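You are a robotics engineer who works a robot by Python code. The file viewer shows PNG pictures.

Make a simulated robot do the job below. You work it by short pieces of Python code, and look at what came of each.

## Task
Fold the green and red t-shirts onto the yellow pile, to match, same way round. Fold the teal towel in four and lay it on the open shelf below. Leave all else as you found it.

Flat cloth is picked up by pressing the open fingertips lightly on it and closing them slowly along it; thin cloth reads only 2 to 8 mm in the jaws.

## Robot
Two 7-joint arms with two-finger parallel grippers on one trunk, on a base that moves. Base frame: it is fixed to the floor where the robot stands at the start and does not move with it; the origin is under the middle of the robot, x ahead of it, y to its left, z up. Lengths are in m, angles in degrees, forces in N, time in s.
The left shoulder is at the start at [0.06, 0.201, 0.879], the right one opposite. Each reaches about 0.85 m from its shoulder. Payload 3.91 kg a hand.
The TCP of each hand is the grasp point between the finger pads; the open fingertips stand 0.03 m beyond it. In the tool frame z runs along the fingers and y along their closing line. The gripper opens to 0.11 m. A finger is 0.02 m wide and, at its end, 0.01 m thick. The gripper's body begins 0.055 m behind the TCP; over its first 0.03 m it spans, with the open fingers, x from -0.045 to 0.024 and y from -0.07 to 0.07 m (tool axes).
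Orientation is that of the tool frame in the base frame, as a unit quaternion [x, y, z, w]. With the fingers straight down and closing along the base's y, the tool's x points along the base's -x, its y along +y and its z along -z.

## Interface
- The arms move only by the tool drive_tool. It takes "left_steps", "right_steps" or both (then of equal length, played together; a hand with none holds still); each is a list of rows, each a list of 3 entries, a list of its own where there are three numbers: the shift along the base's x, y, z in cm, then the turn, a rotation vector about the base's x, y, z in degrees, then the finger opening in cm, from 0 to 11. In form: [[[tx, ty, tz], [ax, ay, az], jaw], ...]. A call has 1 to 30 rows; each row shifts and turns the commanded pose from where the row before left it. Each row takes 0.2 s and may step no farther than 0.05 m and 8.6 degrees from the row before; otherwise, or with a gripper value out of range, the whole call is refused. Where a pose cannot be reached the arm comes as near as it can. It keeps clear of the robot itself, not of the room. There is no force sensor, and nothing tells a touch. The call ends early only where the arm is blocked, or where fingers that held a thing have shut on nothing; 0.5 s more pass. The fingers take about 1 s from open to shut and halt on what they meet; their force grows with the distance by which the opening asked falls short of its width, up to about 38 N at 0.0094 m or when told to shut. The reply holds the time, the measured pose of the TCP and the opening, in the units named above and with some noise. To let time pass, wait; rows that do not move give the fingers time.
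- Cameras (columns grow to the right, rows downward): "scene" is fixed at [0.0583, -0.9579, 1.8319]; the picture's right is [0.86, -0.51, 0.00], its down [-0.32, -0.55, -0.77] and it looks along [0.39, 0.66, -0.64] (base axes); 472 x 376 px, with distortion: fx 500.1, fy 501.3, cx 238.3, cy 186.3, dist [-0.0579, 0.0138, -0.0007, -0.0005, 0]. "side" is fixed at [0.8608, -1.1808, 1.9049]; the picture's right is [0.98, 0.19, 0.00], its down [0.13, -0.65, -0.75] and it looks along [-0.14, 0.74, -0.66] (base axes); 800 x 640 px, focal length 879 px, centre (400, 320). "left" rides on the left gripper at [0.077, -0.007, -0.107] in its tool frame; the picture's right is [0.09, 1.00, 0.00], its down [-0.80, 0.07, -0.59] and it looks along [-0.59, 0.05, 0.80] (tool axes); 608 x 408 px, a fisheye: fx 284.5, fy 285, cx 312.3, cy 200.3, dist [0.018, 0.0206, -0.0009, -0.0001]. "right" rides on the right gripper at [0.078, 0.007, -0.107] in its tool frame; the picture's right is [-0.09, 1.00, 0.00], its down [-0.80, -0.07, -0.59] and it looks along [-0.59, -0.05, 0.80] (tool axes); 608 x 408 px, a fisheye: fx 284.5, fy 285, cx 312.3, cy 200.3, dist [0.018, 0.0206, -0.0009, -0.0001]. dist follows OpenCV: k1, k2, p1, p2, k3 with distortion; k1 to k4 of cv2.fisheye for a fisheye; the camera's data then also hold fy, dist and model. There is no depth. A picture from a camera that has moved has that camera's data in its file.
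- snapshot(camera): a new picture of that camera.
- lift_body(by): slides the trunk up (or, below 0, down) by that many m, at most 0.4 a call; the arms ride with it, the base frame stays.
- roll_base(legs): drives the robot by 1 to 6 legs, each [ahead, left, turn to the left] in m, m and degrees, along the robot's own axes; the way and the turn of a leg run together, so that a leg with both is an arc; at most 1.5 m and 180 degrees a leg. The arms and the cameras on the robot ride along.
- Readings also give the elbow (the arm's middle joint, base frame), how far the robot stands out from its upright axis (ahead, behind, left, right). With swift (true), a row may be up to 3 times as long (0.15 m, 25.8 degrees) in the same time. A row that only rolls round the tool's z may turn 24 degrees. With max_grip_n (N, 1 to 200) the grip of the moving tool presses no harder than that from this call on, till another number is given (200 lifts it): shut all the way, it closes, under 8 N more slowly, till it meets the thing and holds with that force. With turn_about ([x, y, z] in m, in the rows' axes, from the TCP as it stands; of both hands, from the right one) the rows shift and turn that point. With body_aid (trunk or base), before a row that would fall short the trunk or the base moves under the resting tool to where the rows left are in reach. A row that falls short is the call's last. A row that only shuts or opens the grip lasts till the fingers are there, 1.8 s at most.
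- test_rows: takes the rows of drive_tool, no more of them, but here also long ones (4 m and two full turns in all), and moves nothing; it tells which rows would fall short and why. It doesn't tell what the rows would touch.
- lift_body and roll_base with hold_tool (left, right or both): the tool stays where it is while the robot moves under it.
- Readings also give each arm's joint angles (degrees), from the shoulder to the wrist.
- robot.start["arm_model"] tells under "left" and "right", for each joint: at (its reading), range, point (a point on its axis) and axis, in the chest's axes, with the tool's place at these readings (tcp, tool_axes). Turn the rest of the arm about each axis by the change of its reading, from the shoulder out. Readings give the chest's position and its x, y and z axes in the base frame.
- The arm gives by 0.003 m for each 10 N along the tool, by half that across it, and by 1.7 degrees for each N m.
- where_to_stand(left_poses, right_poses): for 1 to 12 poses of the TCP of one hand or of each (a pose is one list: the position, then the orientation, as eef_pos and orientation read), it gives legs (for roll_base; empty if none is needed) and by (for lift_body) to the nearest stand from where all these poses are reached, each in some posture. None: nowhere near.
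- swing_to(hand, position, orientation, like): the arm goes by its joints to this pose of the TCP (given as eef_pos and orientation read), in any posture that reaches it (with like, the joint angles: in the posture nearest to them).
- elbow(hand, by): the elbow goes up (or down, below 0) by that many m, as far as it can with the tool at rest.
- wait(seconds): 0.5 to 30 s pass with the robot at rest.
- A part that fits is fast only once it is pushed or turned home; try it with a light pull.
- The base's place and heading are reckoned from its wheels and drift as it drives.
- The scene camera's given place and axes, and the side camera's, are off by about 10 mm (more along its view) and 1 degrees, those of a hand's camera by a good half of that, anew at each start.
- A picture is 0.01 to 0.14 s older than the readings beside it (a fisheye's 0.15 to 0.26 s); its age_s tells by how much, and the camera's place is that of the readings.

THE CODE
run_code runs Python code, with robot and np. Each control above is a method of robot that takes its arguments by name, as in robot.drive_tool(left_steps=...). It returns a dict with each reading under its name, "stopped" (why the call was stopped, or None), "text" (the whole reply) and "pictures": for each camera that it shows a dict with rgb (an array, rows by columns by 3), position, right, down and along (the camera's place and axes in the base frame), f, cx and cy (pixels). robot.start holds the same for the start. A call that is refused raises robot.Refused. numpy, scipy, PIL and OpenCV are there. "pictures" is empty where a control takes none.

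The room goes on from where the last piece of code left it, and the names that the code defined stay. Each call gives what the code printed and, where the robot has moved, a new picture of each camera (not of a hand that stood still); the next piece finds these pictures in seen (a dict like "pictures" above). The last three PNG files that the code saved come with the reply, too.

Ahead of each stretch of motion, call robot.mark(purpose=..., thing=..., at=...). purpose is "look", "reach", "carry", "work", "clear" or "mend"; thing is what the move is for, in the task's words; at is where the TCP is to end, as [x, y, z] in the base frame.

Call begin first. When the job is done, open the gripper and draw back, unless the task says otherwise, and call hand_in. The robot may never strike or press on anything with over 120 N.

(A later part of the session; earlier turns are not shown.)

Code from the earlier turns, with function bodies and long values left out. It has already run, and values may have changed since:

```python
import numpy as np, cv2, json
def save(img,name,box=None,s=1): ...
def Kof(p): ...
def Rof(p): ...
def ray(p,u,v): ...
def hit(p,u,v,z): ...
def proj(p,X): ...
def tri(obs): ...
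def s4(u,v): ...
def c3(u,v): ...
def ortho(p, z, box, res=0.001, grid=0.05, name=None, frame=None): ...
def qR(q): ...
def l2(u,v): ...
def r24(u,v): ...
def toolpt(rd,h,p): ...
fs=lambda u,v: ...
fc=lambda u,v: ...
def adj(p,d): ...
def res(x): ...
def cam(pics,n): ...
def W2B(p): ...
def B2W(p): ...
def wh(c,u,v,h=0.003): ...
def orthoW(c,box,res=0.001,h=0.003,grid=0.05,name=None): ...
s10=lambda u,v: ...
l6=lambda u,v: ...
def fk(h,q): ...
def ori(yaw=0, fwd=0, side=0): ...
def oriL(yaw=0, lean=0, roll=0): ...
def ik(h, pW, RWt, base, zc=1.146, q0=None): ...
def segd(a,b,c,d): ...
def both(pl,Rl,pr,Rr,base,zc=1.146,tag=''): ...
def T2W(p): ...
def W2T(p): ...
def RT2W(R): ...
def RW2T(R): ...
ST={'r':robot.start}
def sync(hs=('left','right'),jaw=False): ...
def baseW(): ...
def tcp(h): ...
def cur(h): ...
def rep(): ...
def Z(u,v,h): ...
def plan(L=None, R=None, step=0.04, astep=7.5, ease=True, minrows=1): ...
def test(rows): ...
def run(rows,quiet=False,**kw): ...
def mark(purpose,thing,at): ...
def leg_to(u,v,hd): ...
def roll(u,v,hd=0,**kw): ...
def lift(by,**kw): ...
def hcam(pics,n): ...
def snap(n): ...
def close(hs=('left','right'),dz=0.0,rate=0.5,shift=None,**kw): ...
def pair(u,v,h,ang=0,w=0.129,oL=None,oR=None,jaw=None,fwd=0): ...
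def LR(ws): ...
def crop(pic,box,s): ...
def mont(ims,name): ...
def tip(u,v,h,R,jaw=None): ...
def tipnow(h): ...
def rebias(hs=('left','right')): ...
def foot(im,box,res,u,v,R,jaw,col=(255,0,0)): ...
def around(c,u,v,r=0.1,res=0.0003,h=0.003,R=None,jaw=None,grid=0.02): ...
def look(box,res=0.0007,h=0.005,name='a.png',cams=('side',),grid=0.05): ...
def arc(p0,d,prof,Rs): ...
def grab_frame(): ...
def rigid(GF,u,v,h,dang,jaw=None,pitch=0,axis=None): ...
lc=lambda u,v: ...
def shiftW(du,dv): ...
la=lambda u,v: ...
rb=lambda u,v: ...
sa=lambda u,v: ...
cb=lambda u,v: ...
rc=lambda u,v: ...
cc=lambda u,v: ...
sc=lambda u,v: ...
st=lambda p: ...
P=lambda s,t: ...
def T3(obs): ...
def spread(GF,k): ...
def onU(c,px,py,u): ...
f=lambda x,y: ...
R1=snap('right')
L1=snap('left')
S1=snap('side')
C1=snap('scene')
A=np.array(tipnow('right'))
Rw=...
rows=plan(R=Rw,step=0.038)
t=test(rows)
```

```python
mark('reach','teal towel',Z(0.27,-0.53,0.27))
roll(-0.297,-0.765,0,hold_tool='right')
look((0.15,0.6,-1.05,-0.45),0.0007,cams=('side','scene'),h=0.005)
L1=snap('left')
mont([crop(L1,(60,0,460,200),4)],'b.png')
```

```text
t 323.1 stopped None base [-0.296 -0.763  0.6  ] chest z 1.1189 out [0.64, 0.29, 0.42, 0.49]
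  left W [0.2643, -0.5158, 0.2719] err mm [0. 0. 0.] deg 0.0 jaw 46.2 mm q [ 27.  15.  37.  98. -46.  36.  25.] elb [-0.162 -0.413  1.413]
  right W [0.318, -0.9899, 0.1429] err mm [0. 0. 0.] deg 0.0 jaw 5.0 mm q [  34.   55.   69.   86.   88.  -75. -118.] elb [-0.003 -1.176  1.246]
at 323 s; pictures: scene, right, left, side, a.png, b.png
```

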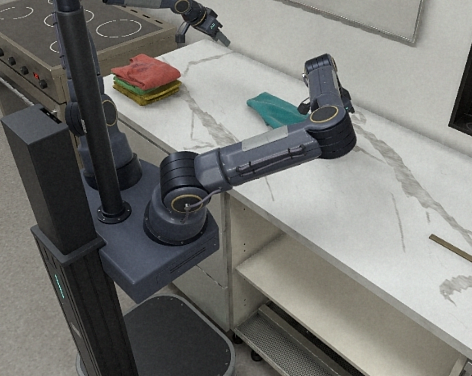

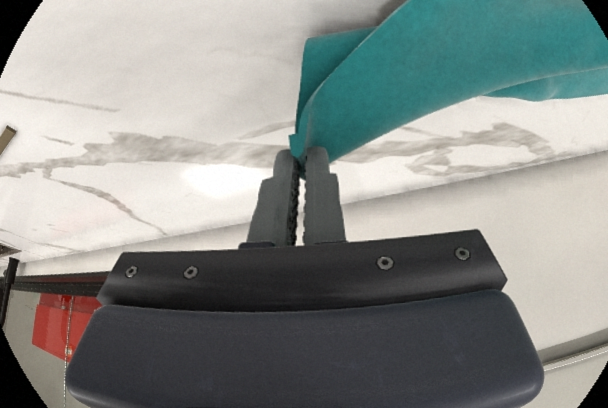

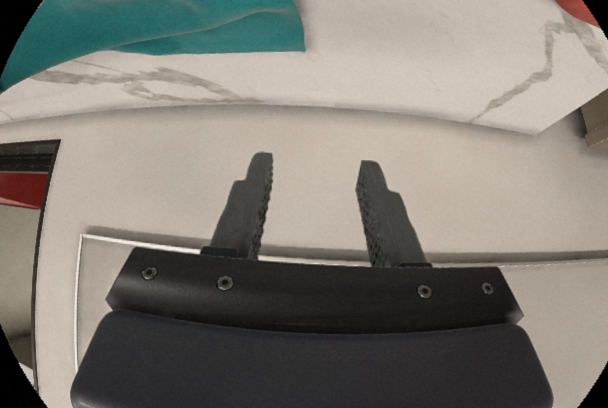

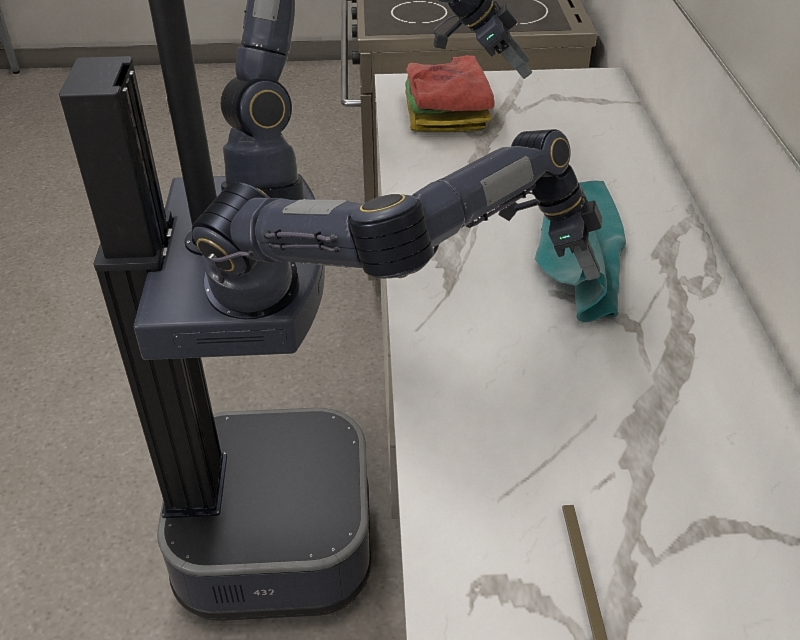

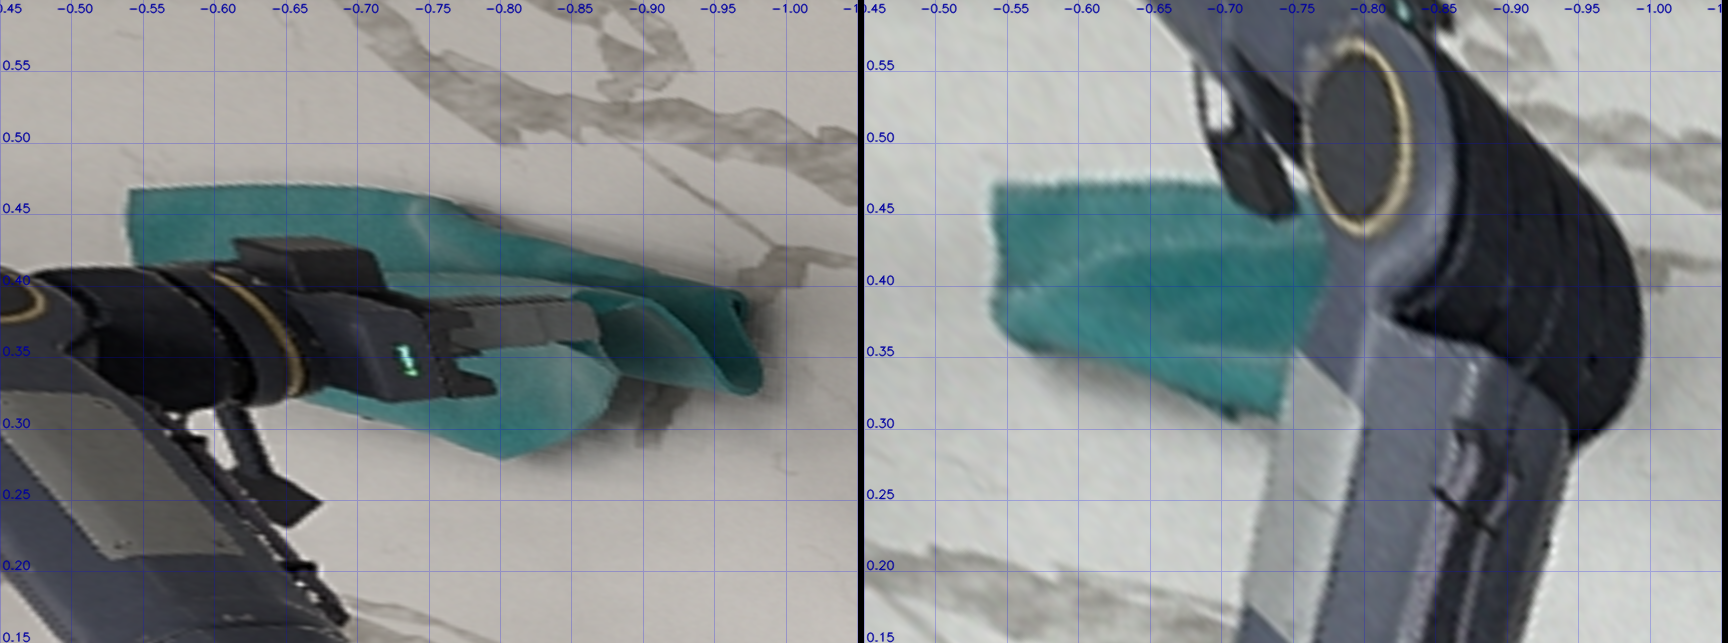

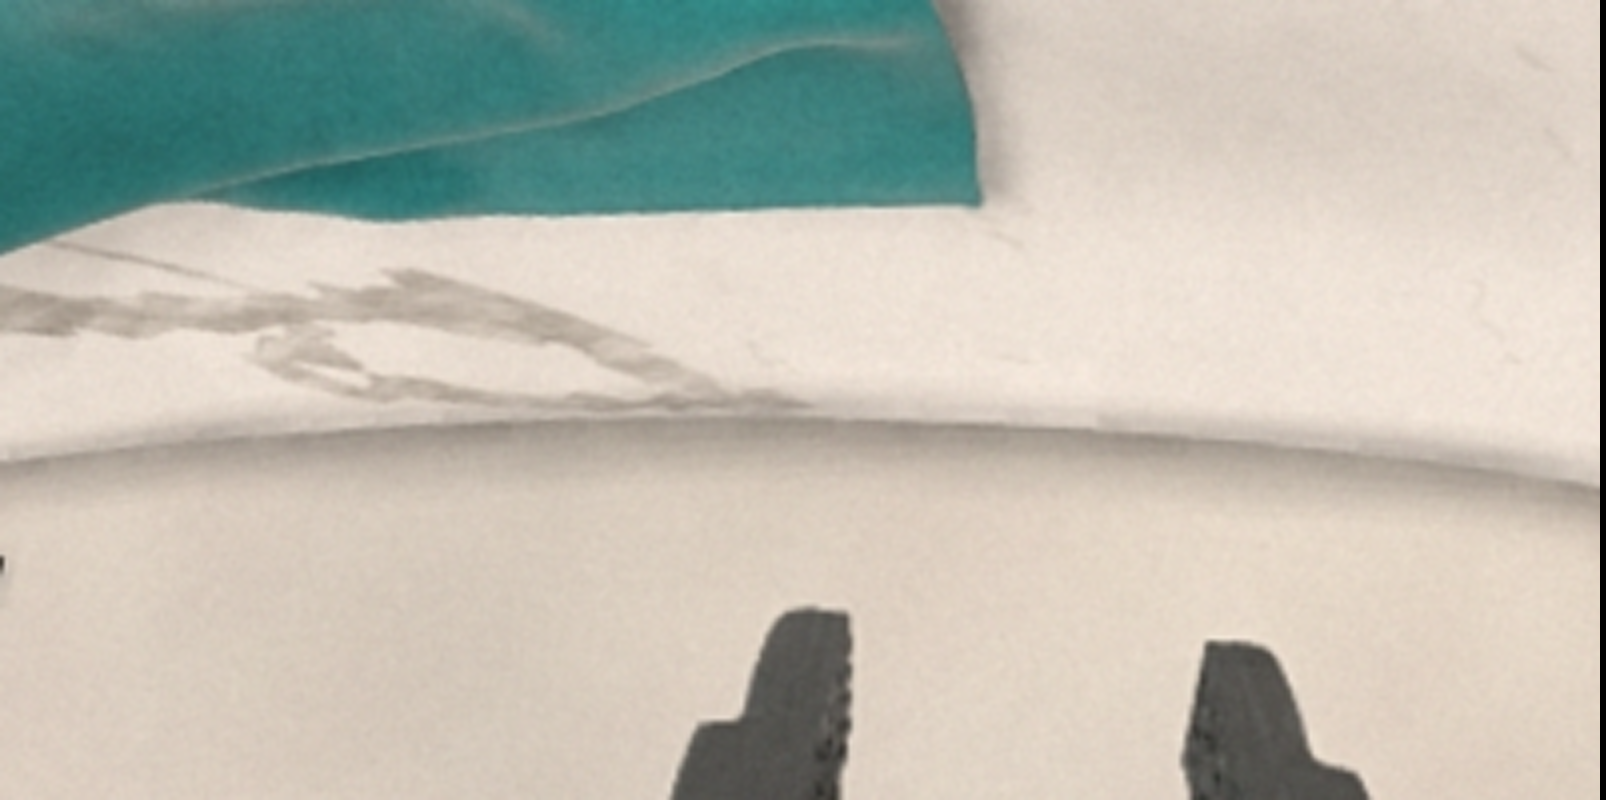

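```python
print(wh(L1,60+982/4,207/4,0.003), wh(snap('side'),604.5,181,0.003))
oD=oriL(0,24); pD=np.array([0.450,-0.555])
rows=plan(L=[tip(0.38,-0.54,0.15,oriL(-2,32),3.6),tip(*pD,0.045,oD,3.2)],step=0.042)
t=test(rows)
if 'every row' in t:
    mark('reach','teal towel',Z(0.438,-0.555,0.035))
    run(rows)
    L1=snap('left')
    mont([around(L1,*pD,R=oD,jaw=3.2,h=0.004),orthoW(L1,(0.3,0.55,-0.9,-0.5),0.0005,0.005,0.05)],'a.png')
```

```text
[ 0.47  -0.545  0.912] [ 0.471 -0.539  0.912]
8 rows: every row is in reach
t 325.5 stopped None base [-0.296 -0.763  0.6  ] chest z 1.1184 out [0.76, 0.29, 0.38, 0.49]
  left W [0.4377, -0.5549, 0.0726] err mm [-0.1  0.1  0.1] deg 0.3 jaw 31.4 mm q [  9.  64.  28.  49. -55.  54.  21.] elb [ 0.061 -0.463  1.241]
  right W [0.3178, -0.9902, 0.1429] err mm [-0.2 -0.4  0. ] deg 0.1 jaw 5.0 mm q [  34.   55.   69.   86.   88.  -75. -118.] elb [-0.004 -1.177  1.246]
at 326 s; pictures: scene, left, side, a.png
```

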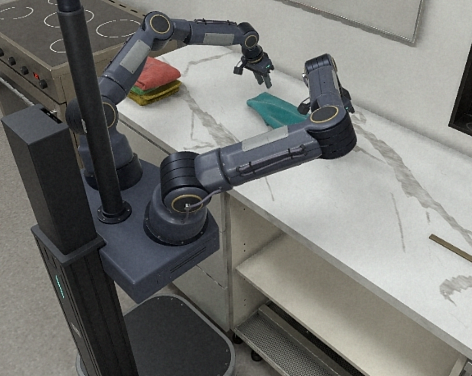

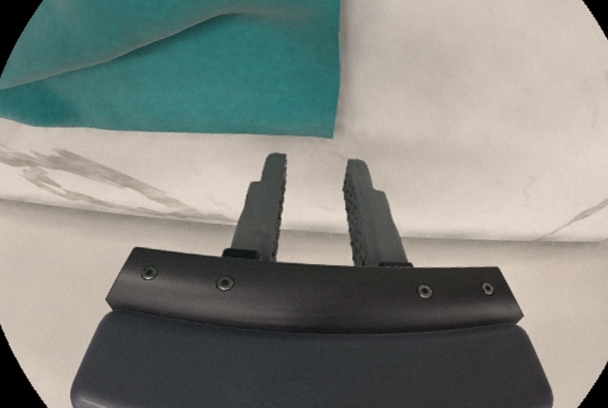

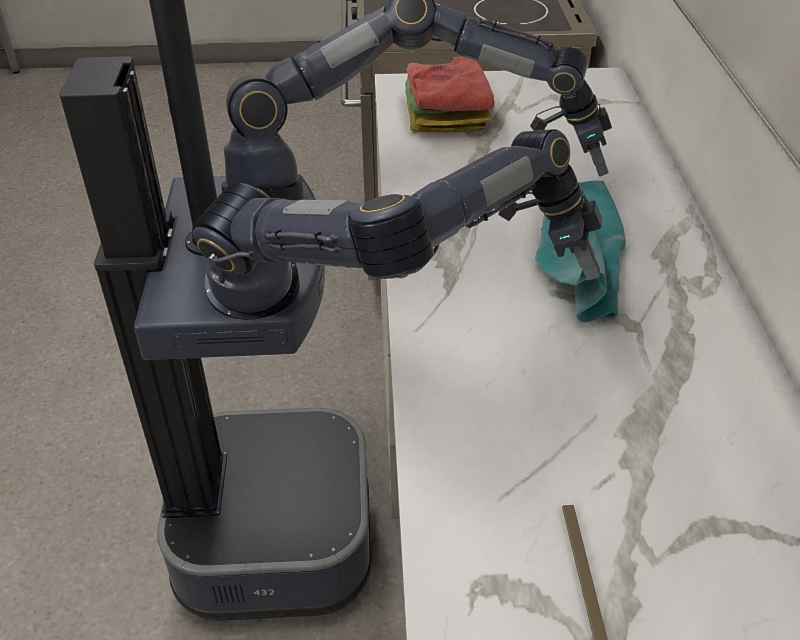

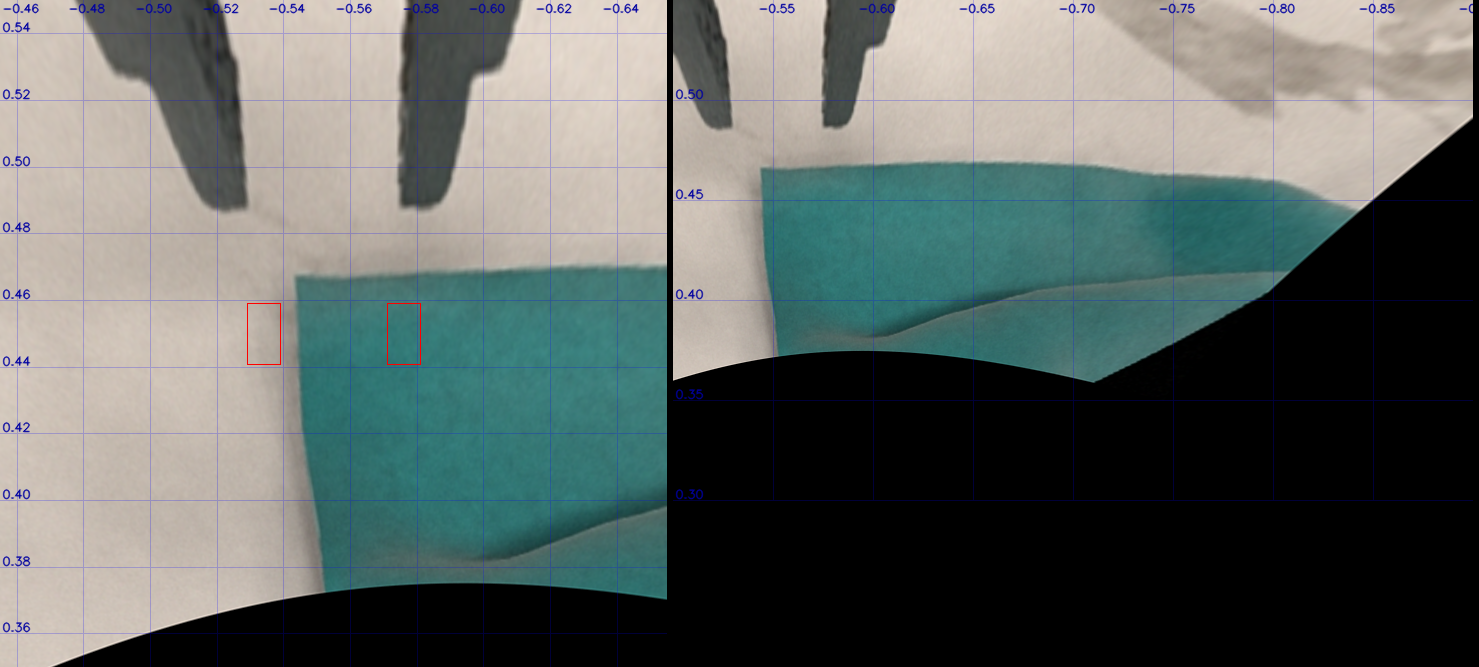

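```python
pD=np.array([0.453,-0.560])
rows=plan(L=[tip(*pD,0.016,oD,3.2),tip(*pD,0.006,oD)],step=[0.016,0.005])
run(rows,quiet=True)
close(('left',),shift={'left':[0,-0.012,0]},rate=0.5)
print(tipnow('left'),tipnow('right'))
mont([crop(snap('left'),(160,40,460,260),3)],'a.png')
Lw=[tip(0.44,-0.57,0.06,oriL(0,25)),tip(0.33,-0.545,0.21,oriL(0,24)),tip(0.17,-0.535,0.32,oriL(0,18)),tip(0.02,-0.535,0.33,oriL(0,10))]
Rw=[tip(0.325,-0.995,0.13,oriL(-14,26)),tip(0.28,-0.992,0.23,oriL(-8,23)),tip(0.16,-0.99,0.32,oriL(-3,18)),tip(0.02,-0.99,0.33,oriL(0,10))]
rows=plan(L=Lw,R=Rw,step=0.042)
t=test(rows)
t2=test(plan(L=Lw+[tip(-0.045,-0.535,0.26,oriL(0,3)),tip(-0.04,-0.535,0.19,oriL(0,0)),tip(0.34,-0.535,0.03,oriL(0,20))],R=Rw+[tip(-0.045,-0.99,0.26,oriL(0,3)),tip(-0.04,-0.99,0.19,oriL(0,0)),tip(0.34,-0.99,0.03,oriL(0,20))],step=0.05))
```

```text
t 328.4 stopped None base [-0.296 -0.763  0.6  ] chest z 1.1185 out [0.76, 0.29, 0.36, 0.49]
  left W [0.4413, -0.5711, 0.0361] err mm [0.5 0.9 2.7] deg 0.6 jaw 5.0 mm q [  8.  68.  25.  49. -56.  50.  24.] elb [ 0.071 -0.475  1.224]
  right W [0.3179, -0.9901, 0.1427] err mm [-0.1 -0.3 -0.2] deg 0.1 jaw 5.0 mm q [  34.   55.   69.   86.   88.  -75. -118.] elb [-0.004 -1.177  1.246]
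[ 0.454 -0.571  0.009] [ 0.331 -0.994  0.116]
15 rows: every row is in reach
37 rows: every row is in reach
at 328 s; pictures: scene, left, side, a.png
```

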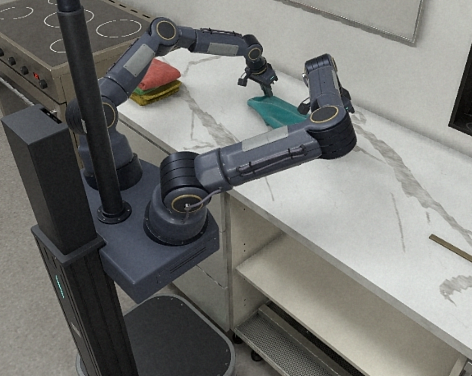

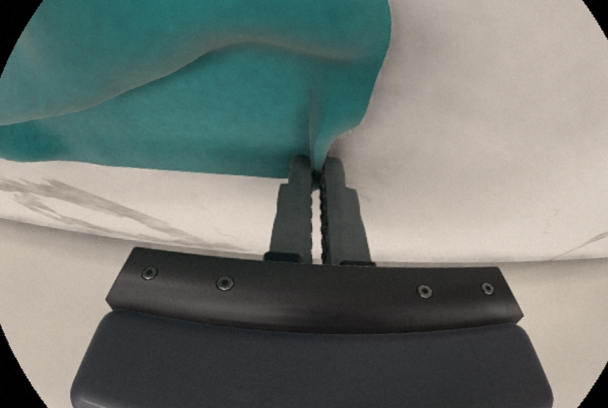

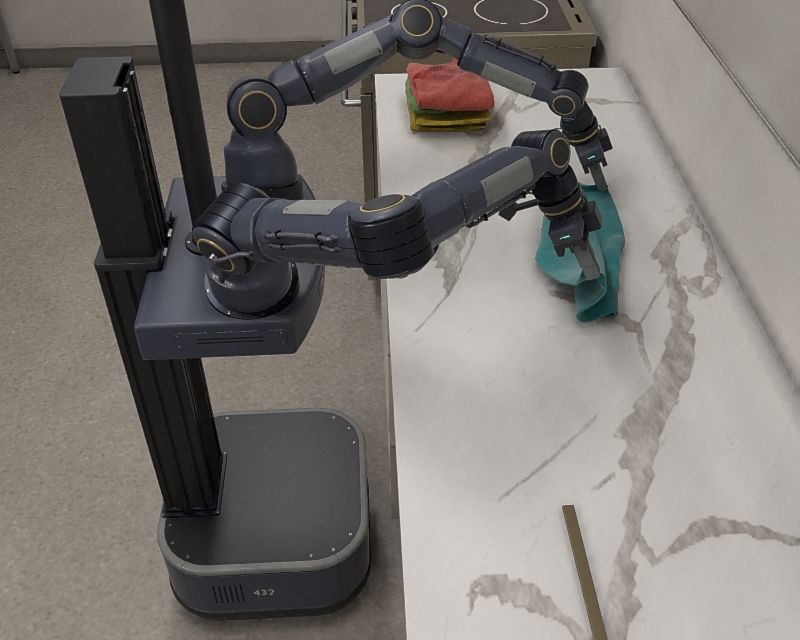

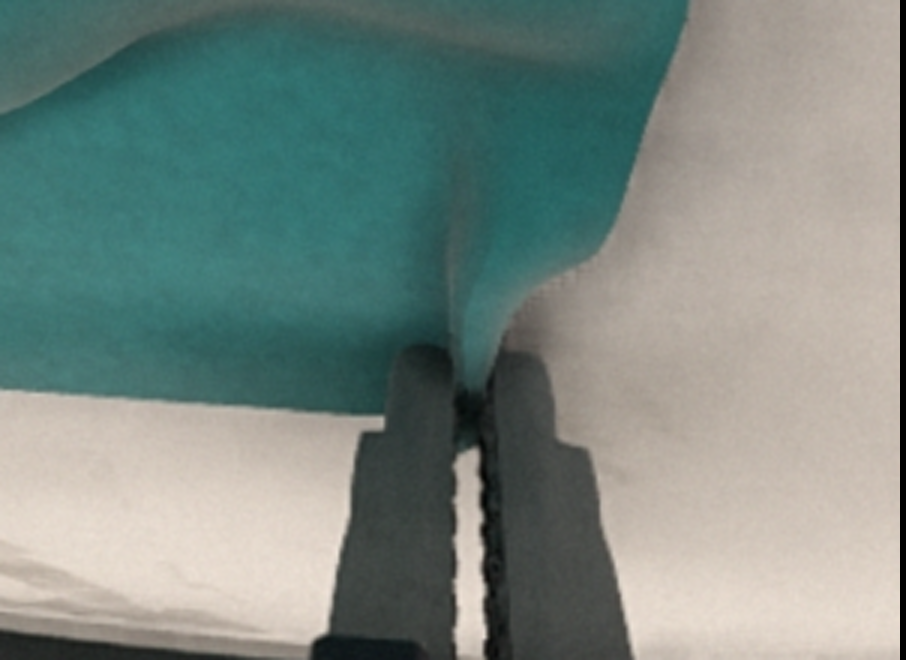

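```python
mark('work','teal towel',Lw[-1][0])
run(rows)
S1=snap('side');C1=snap('scene')
mont([crop(S1,(330,60,560,340),3.5),crop(C1,(100,30,330,230),4.5)],'a.png')
```

```text
t 332.4 stopped None base [-0.296 -0.763  0.6  ] chest z 1.1187 out [0.35, 0.29, 0.34, 0.54]
  left W [0.0142, -0.5358, 0.3603] err mm [-0.6 -0.8  0.7] deg 0.2 jaw 5.0 mm q [ 20. -16.  33. 101. -13.  87.  10.] elb [-0.327 -0.482  1.435]
  right W [0.0143, -0.9909, 0.3592] err mm [-0.4 -0.9 -0.4] deg 0.3 jaw 4.8 mm q [  76.   30.  132.  102.  137. -109. -129.] elb [-0.19  -1.219  1.338]
at 334 s; pictures: scene, right, left, side, a.png
```

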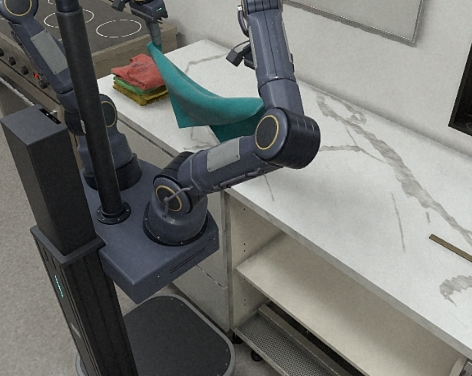

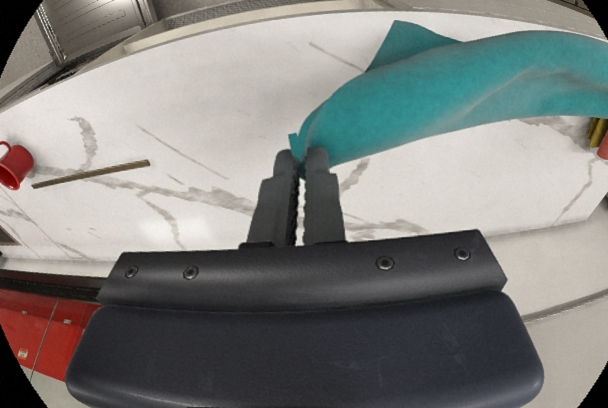

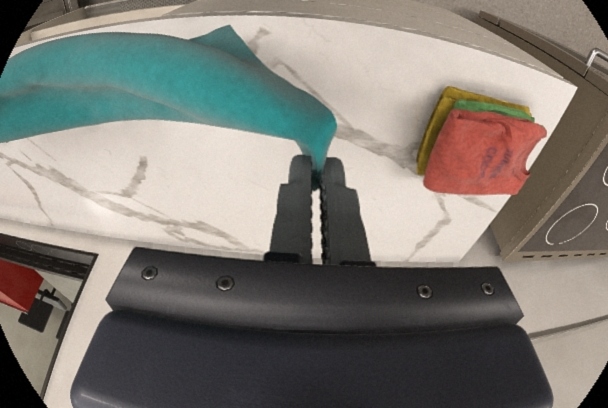

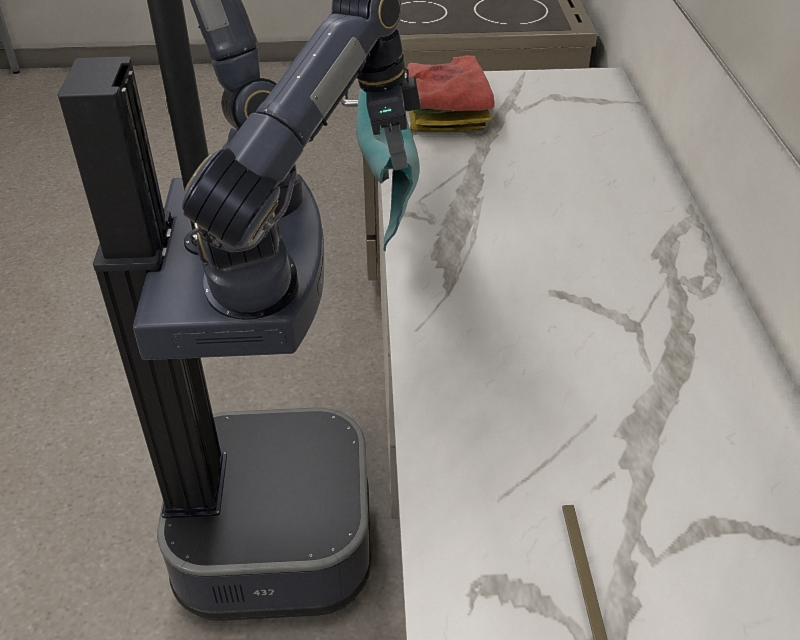

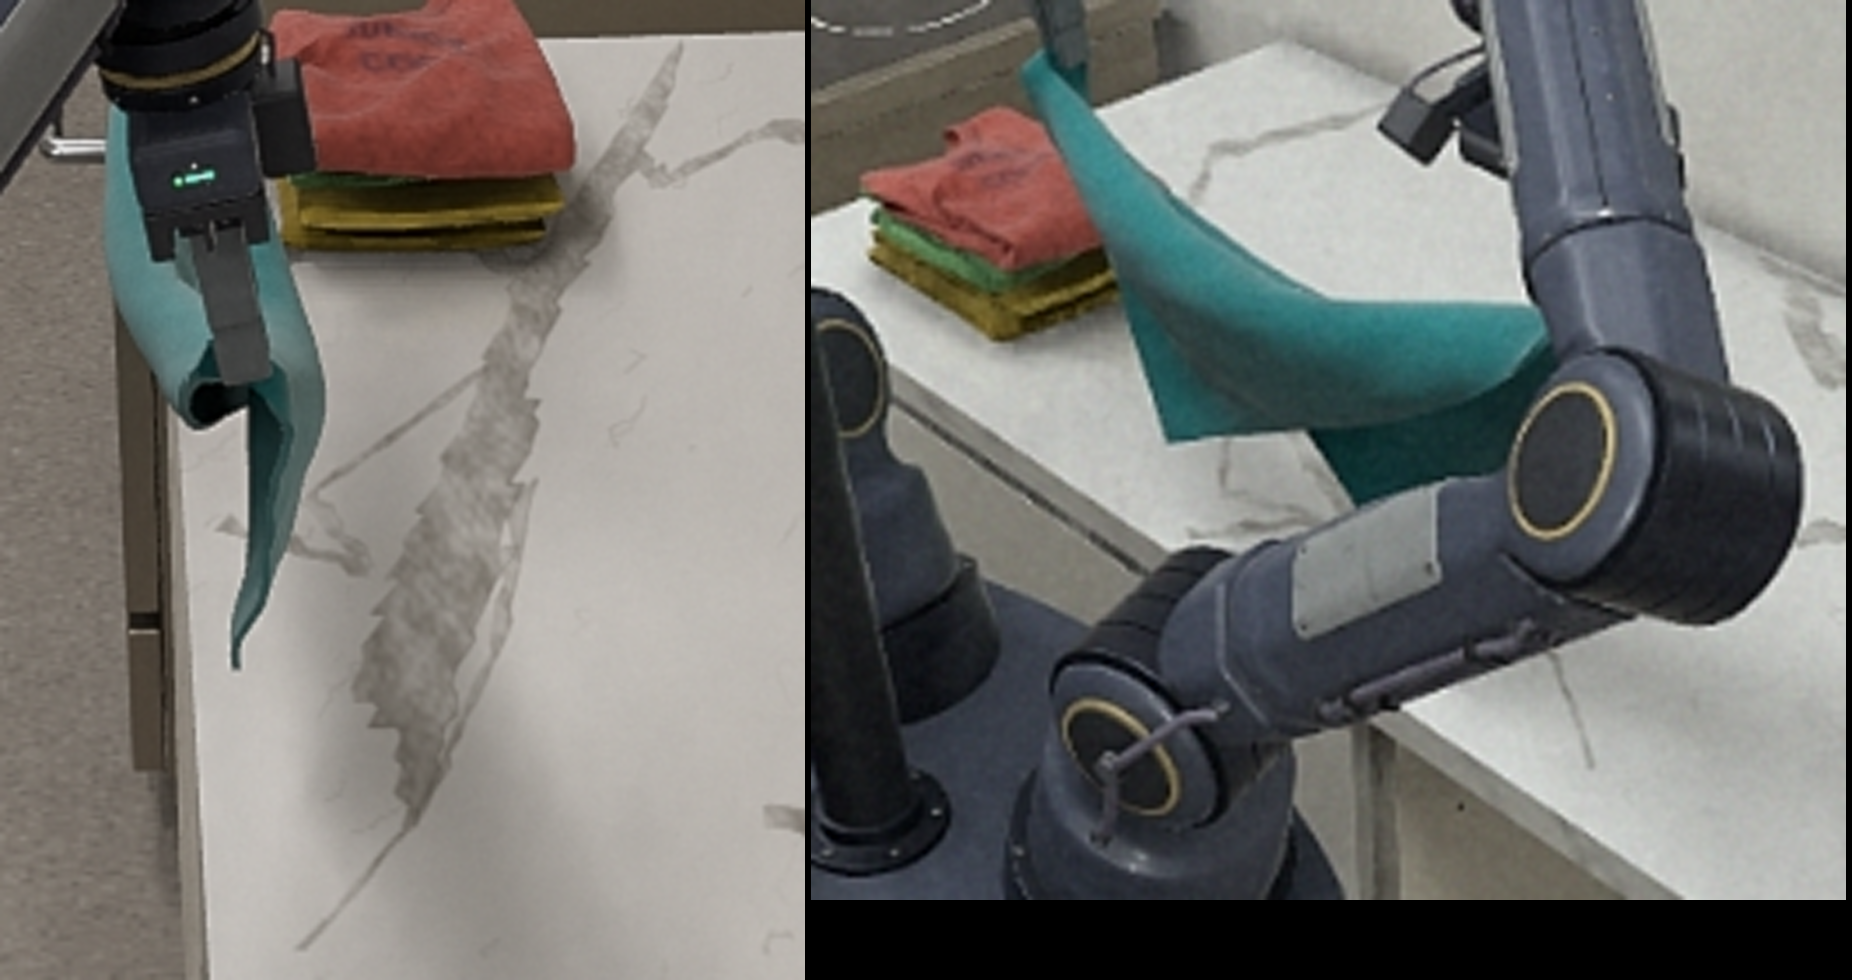

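```python
L1=snap('left');R1=snap('right');S1=snap('side');C1=snap('scene')
print('Cl',T3([(L1,231,25),(C1,179.3,127.8)]),'Cs',T3([(R1,394,20),(S1,397.7,250.9)]))
def two(u,h,lean,vl=-0.530,vr=-0.995,yaw=0): return [tip(u,vl,h,oriL(-yaw,lean)),tip(u,vr,h,oriL(yaw,lean))]
ws=[two(-0.03,0.29,6),two(-0.04,0.22,3),two(-0.01,0.165,4),two(0.09,0.12,9),two(0.22,0.07,15),two(0.34,0.03,20)]
rows=plan(**LR(ws),step=0.036)
t=test(rows)
```

```text
Cl (array([-0.006, -0.641,  0.103]), array([0.001, 0.001])) Cs (array([ 0.008, -0.873,  0.083]), array([0.012, 0.012]))
17 rows: every row is in reach
at 336 s; pictures: scene, side
```

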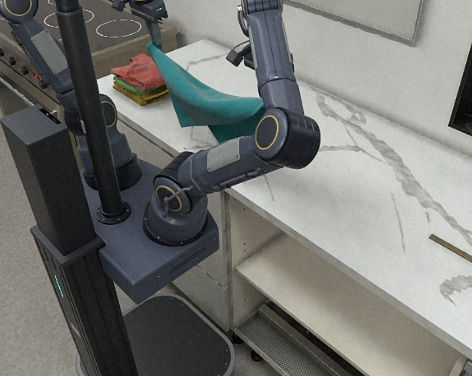

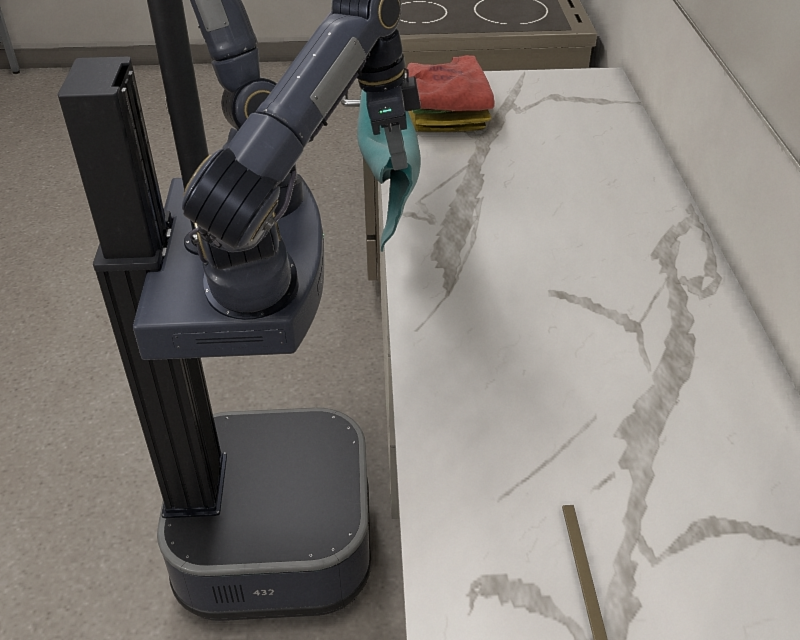

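```python
mark('work','teal towel',ws[-1][0][0])
run(rows)
look((-0.03,0.5,-1.08,-0.45),0.0008,cams=('side','scene'),h=0.005)
```

```text
t 340.3 stopped None base [-0.296 -0.763  0.6  ] chest z 1.1187 out [0.65, 0.29, 0.42, 0.5]
  left W [0.3297, -0.5304, 0.0586] err mm [-0.  -0.4  0.4] deg 0.3 jaw 5.0 mm q [ 15.  48.  23.  80. -54.  45.  30.] elb [ 0.004 -0.42   1.307]
  right W [0.3297, -0.9967, 0.0576] err mm [-0.  -1.7 -0.6] deg 0.2 jaw 4.8 mm q [  39.   67.   70.   81.   87.  -72. -139.] elb [ 0.011 -1.19   1.175]
at 340 s; pictures: scene, right, left, side, a.png
```

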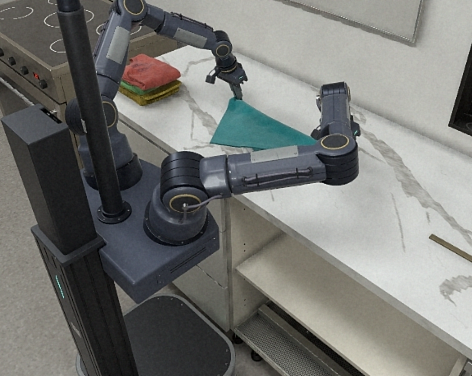

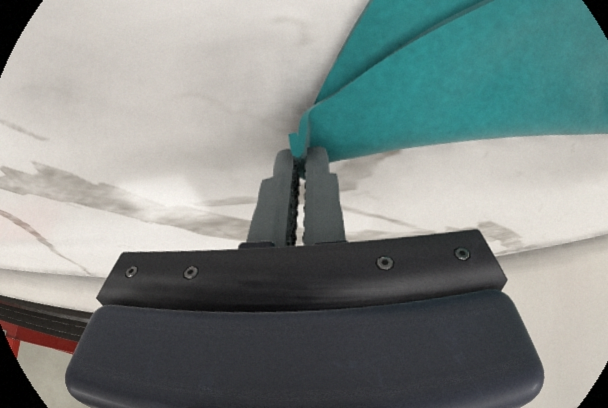

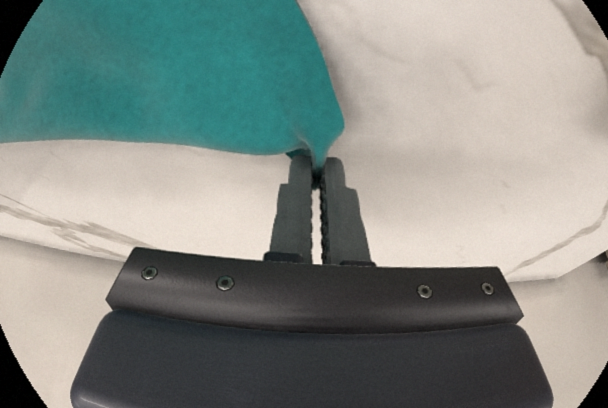

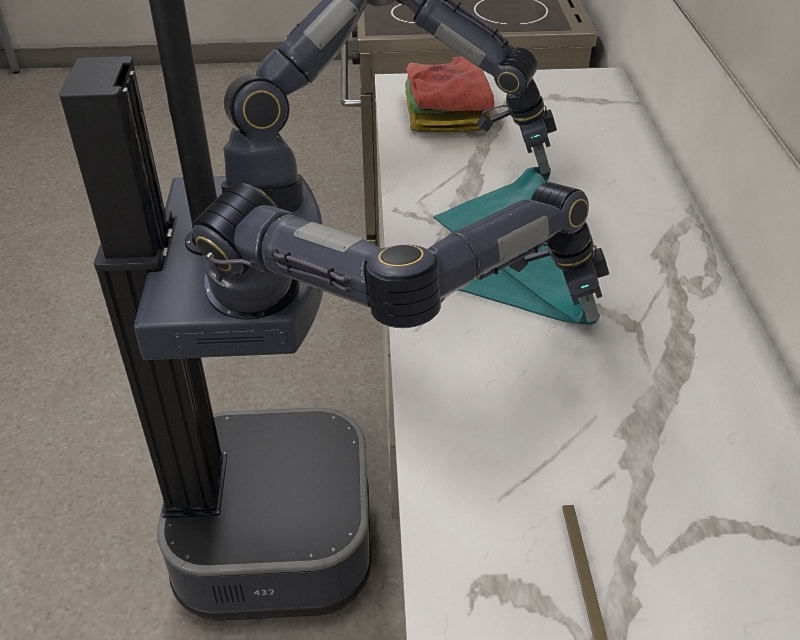

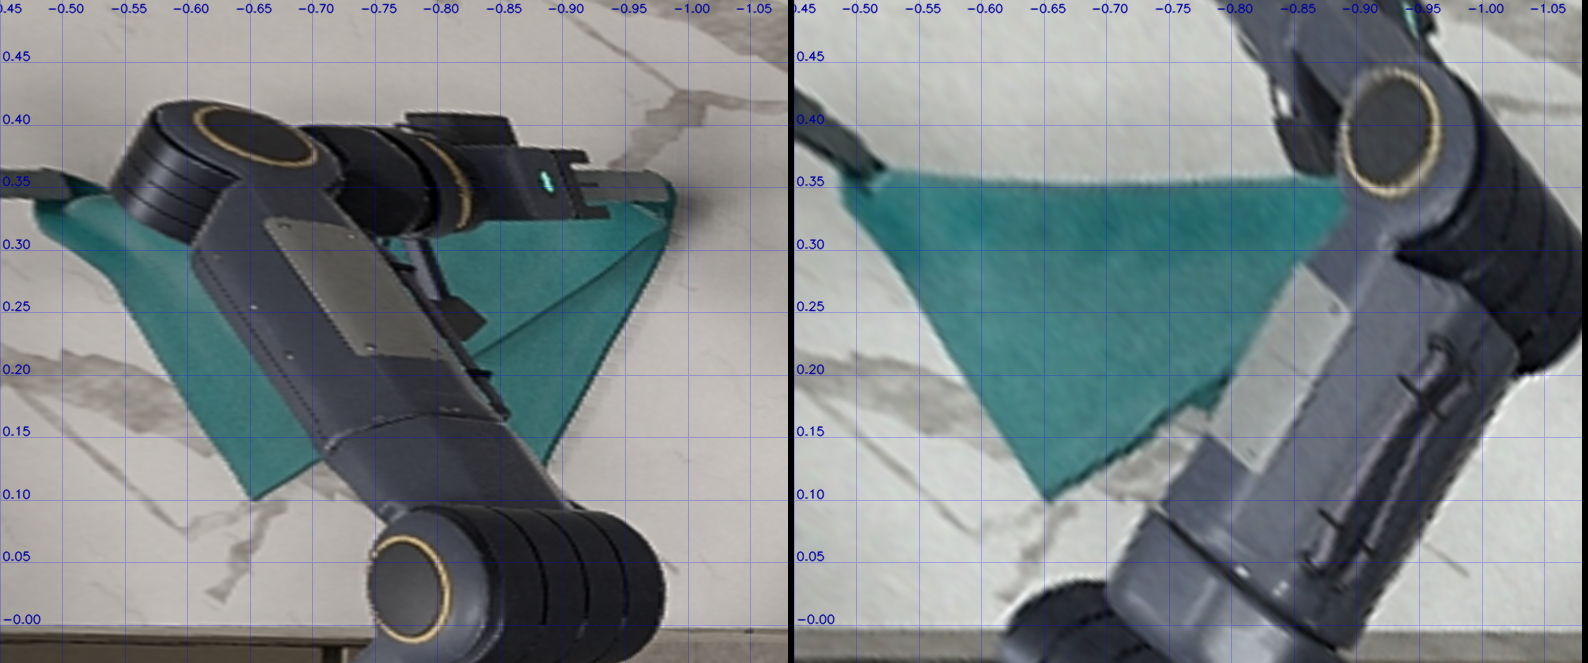

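```python
oC=oriL(33,8); dl=np.array([0.545,-0.839]); ds=np.array([0.839,0.545])
pC=np.array([0.099,-0.655])+0.016*dl+0.016*ds
Lw=[tip(0.34,-0.535,0.024,oriL(0,20),1.6),tip(0.338,-0.535,0.032,oriL(1,20),3.2),tip(0.31,-0.55,0.065,oriL(6,18),3.2),tip(0.18,-0.625,0.065,oriL(24,11),3.2),tip(*pC,0.035,oC,3.2)]
rows=plan(L=Lw,step=[0.008,0.008,0.035,0.045,0.035])
t=test(rows)
if 'every row' in t:
    mark('reach','teal towel',Z(*pC,0.035))
    run(rows)
    L1=snap('left')
    mont([around(L1,*pC,R=oC,jaw=3.2,h=0.003)],'a.png')
```

```text
10 rows: every row is in reach
t 343.5 stopped None base [-0.296 -0.763  0.6  ] chest z 1.1186 out [0.65, 0.29, 0.34, 0.5]
  left W [0.118, -0.6616, 0.0649] err mm [0.3 0.4 0.2] deg 0.3 jaw 32.5 mm q [ -8.  35.  17. 114. -51.  48.  94.] elb [-0.045 -0.491  1.387]
  right W [0.3299, -0.9965, 0.0576] err mm [ 0.1 -1.5 -0.6] deg 0.2 jaw 4.8 mm q [  38.   67.   70.   81.   87.  -72. -139.] elb [ 0.011 -1.19   1.174]
at 344 s; pictures: scene, left, side, a.png
```

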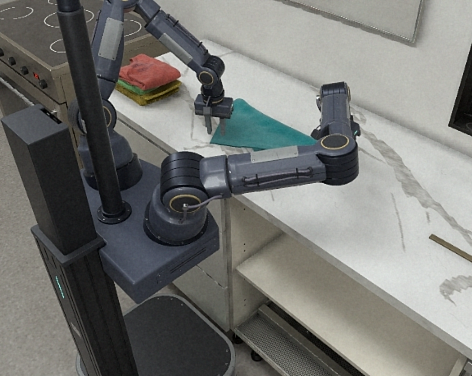

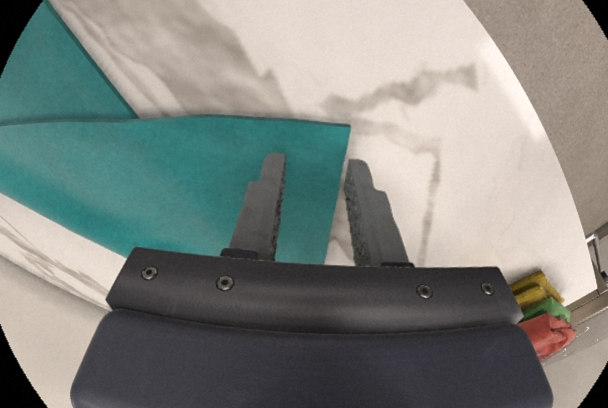

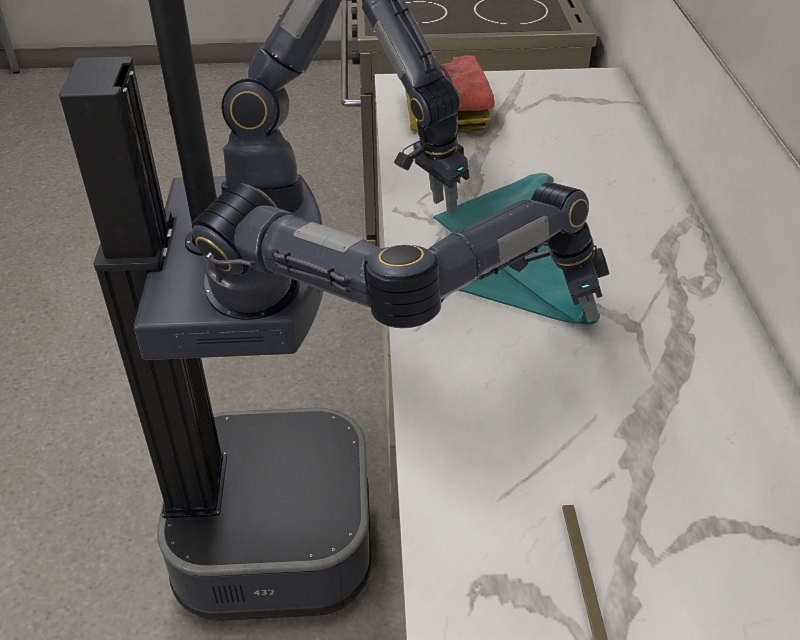

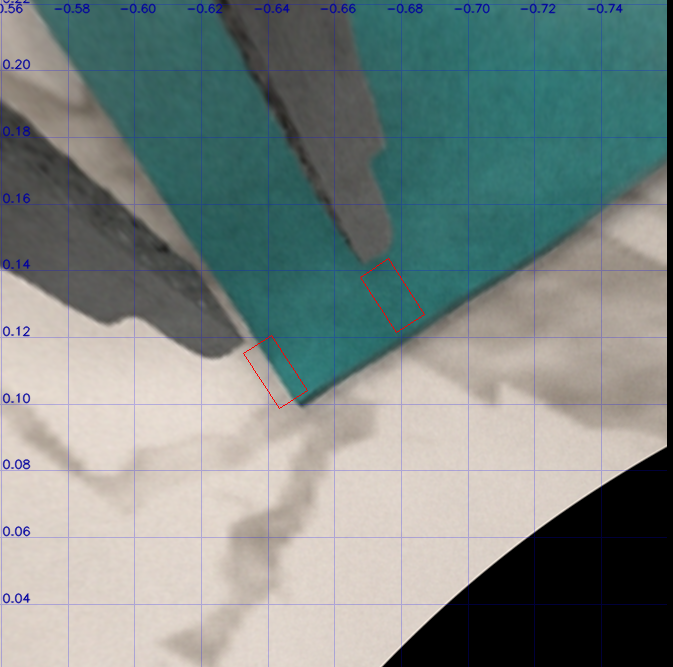

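```python
pC=np.array([0.0995,-0.650])+0.0155*dl+0.017*ds
rows=plan(L=[tip(*pC,0.013,oC,3.2),tip(*pC,0.004,oC)],step=[0.014,0.005])
run(rows,quiet=True)
close(('left',),shift={'left':[*(0.012*dl),0]},rate=0.5)
a,b=np.array(tipnow('left')),np.array(tipnow('right')); print(a,b,np.linalg.norm(a-b))
mont([crop(snap('left'),(160,40,460,260),3)],'a.png')
Lw=[tip(0.128,-0.655,0.055,oriL(31,9)),tip(0.11,-0.605,0.19,oriL(17,11)),tip(0.06,-0.572,0.30,oriL(5,12)),tip(-0.01,-0.567,0.32,oriL(0,11))]
Rw=[tip(0.325,-0.992,0.07,oriL(3,20)),tip(0.225,-0.978,0.195,oriL(4,19)),tip(0.09,-0.962,0.30,oriL(1,16)),tip(-0.01,-0.960,0.32,oriL(0,13))]
for l,r in zip(Lw,Rw): print(np.linalg.norm(l[0]+0.03*l[1][:,2]-r[0]-0.03*r[1][:,2]).round(3))
rows=plan(L=Lw,R=Rw,step=0.042)
t=test(rows)
if 'every row' in t and ST['r']['left_gripper_width']>0.002:
    mark('work','teal towel',Lw[-1][0])
    run(rows)
    S1=snap('side');C1=snap('scene')
    mont([crop(S1,(330,60,560,340),3.5),crop(C1,(100,30,330,230),4.5)],'b.png')
```

```text
t 346.6 stopped None base [-0.296 -0.763  0.6  ] chest z 1.1186 out [0.65, 0.29, 0.33, 0.5]
  left W [0.1256, -0.6659, 0.0357] err mm [0.3 0.2 1.9] deg 0.2 jaw 4.8 mm q [ -9.  40.  15. 113. -54.  44.  97.] elb [-0.023 -0.503  1.373]
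  right W [0.3299, -0.9964, 0.0577] err mm [ 0.1 -1.4 -0.5] deg 0.3 jaw 4.8 mm q [  38.   67.   70.   81.   87.  -72. -139.] elb [ 0.011 -1.19   1.174]
[ 0.129 -0.664  0.006] [ 0.34  -0.996  0.03 ] 0.3949231779013955
0.391
0.39
0.391
0.393
13 rows: every row is in reach
t 349.6 stopped None base [-0.296 -0.763  0.6  ] chest z 1.1192 out [0.32, 0.29, 0.38, 0.53]
  left W [-0.0152, -0.567, 0.3499] err mm [0.5 0.  0.4] deg 0.2 jaw 4.6 mm q [  2. -18.  26. 107. -15.  87.  21.] elb [-0.345 -0.456  1.422]
  right W [-0.0168, -0.9613, 0.3486] err mm [-0.1 -1.3 -0.7] deg 0.2 jaw 4.8 mm q [  69.   34.  137.  109.  137. -110. -116.] elb [-0.166 -1.225  1.324]
at 351 s; pictures: scene, right, left, side, a.png, b.png
```

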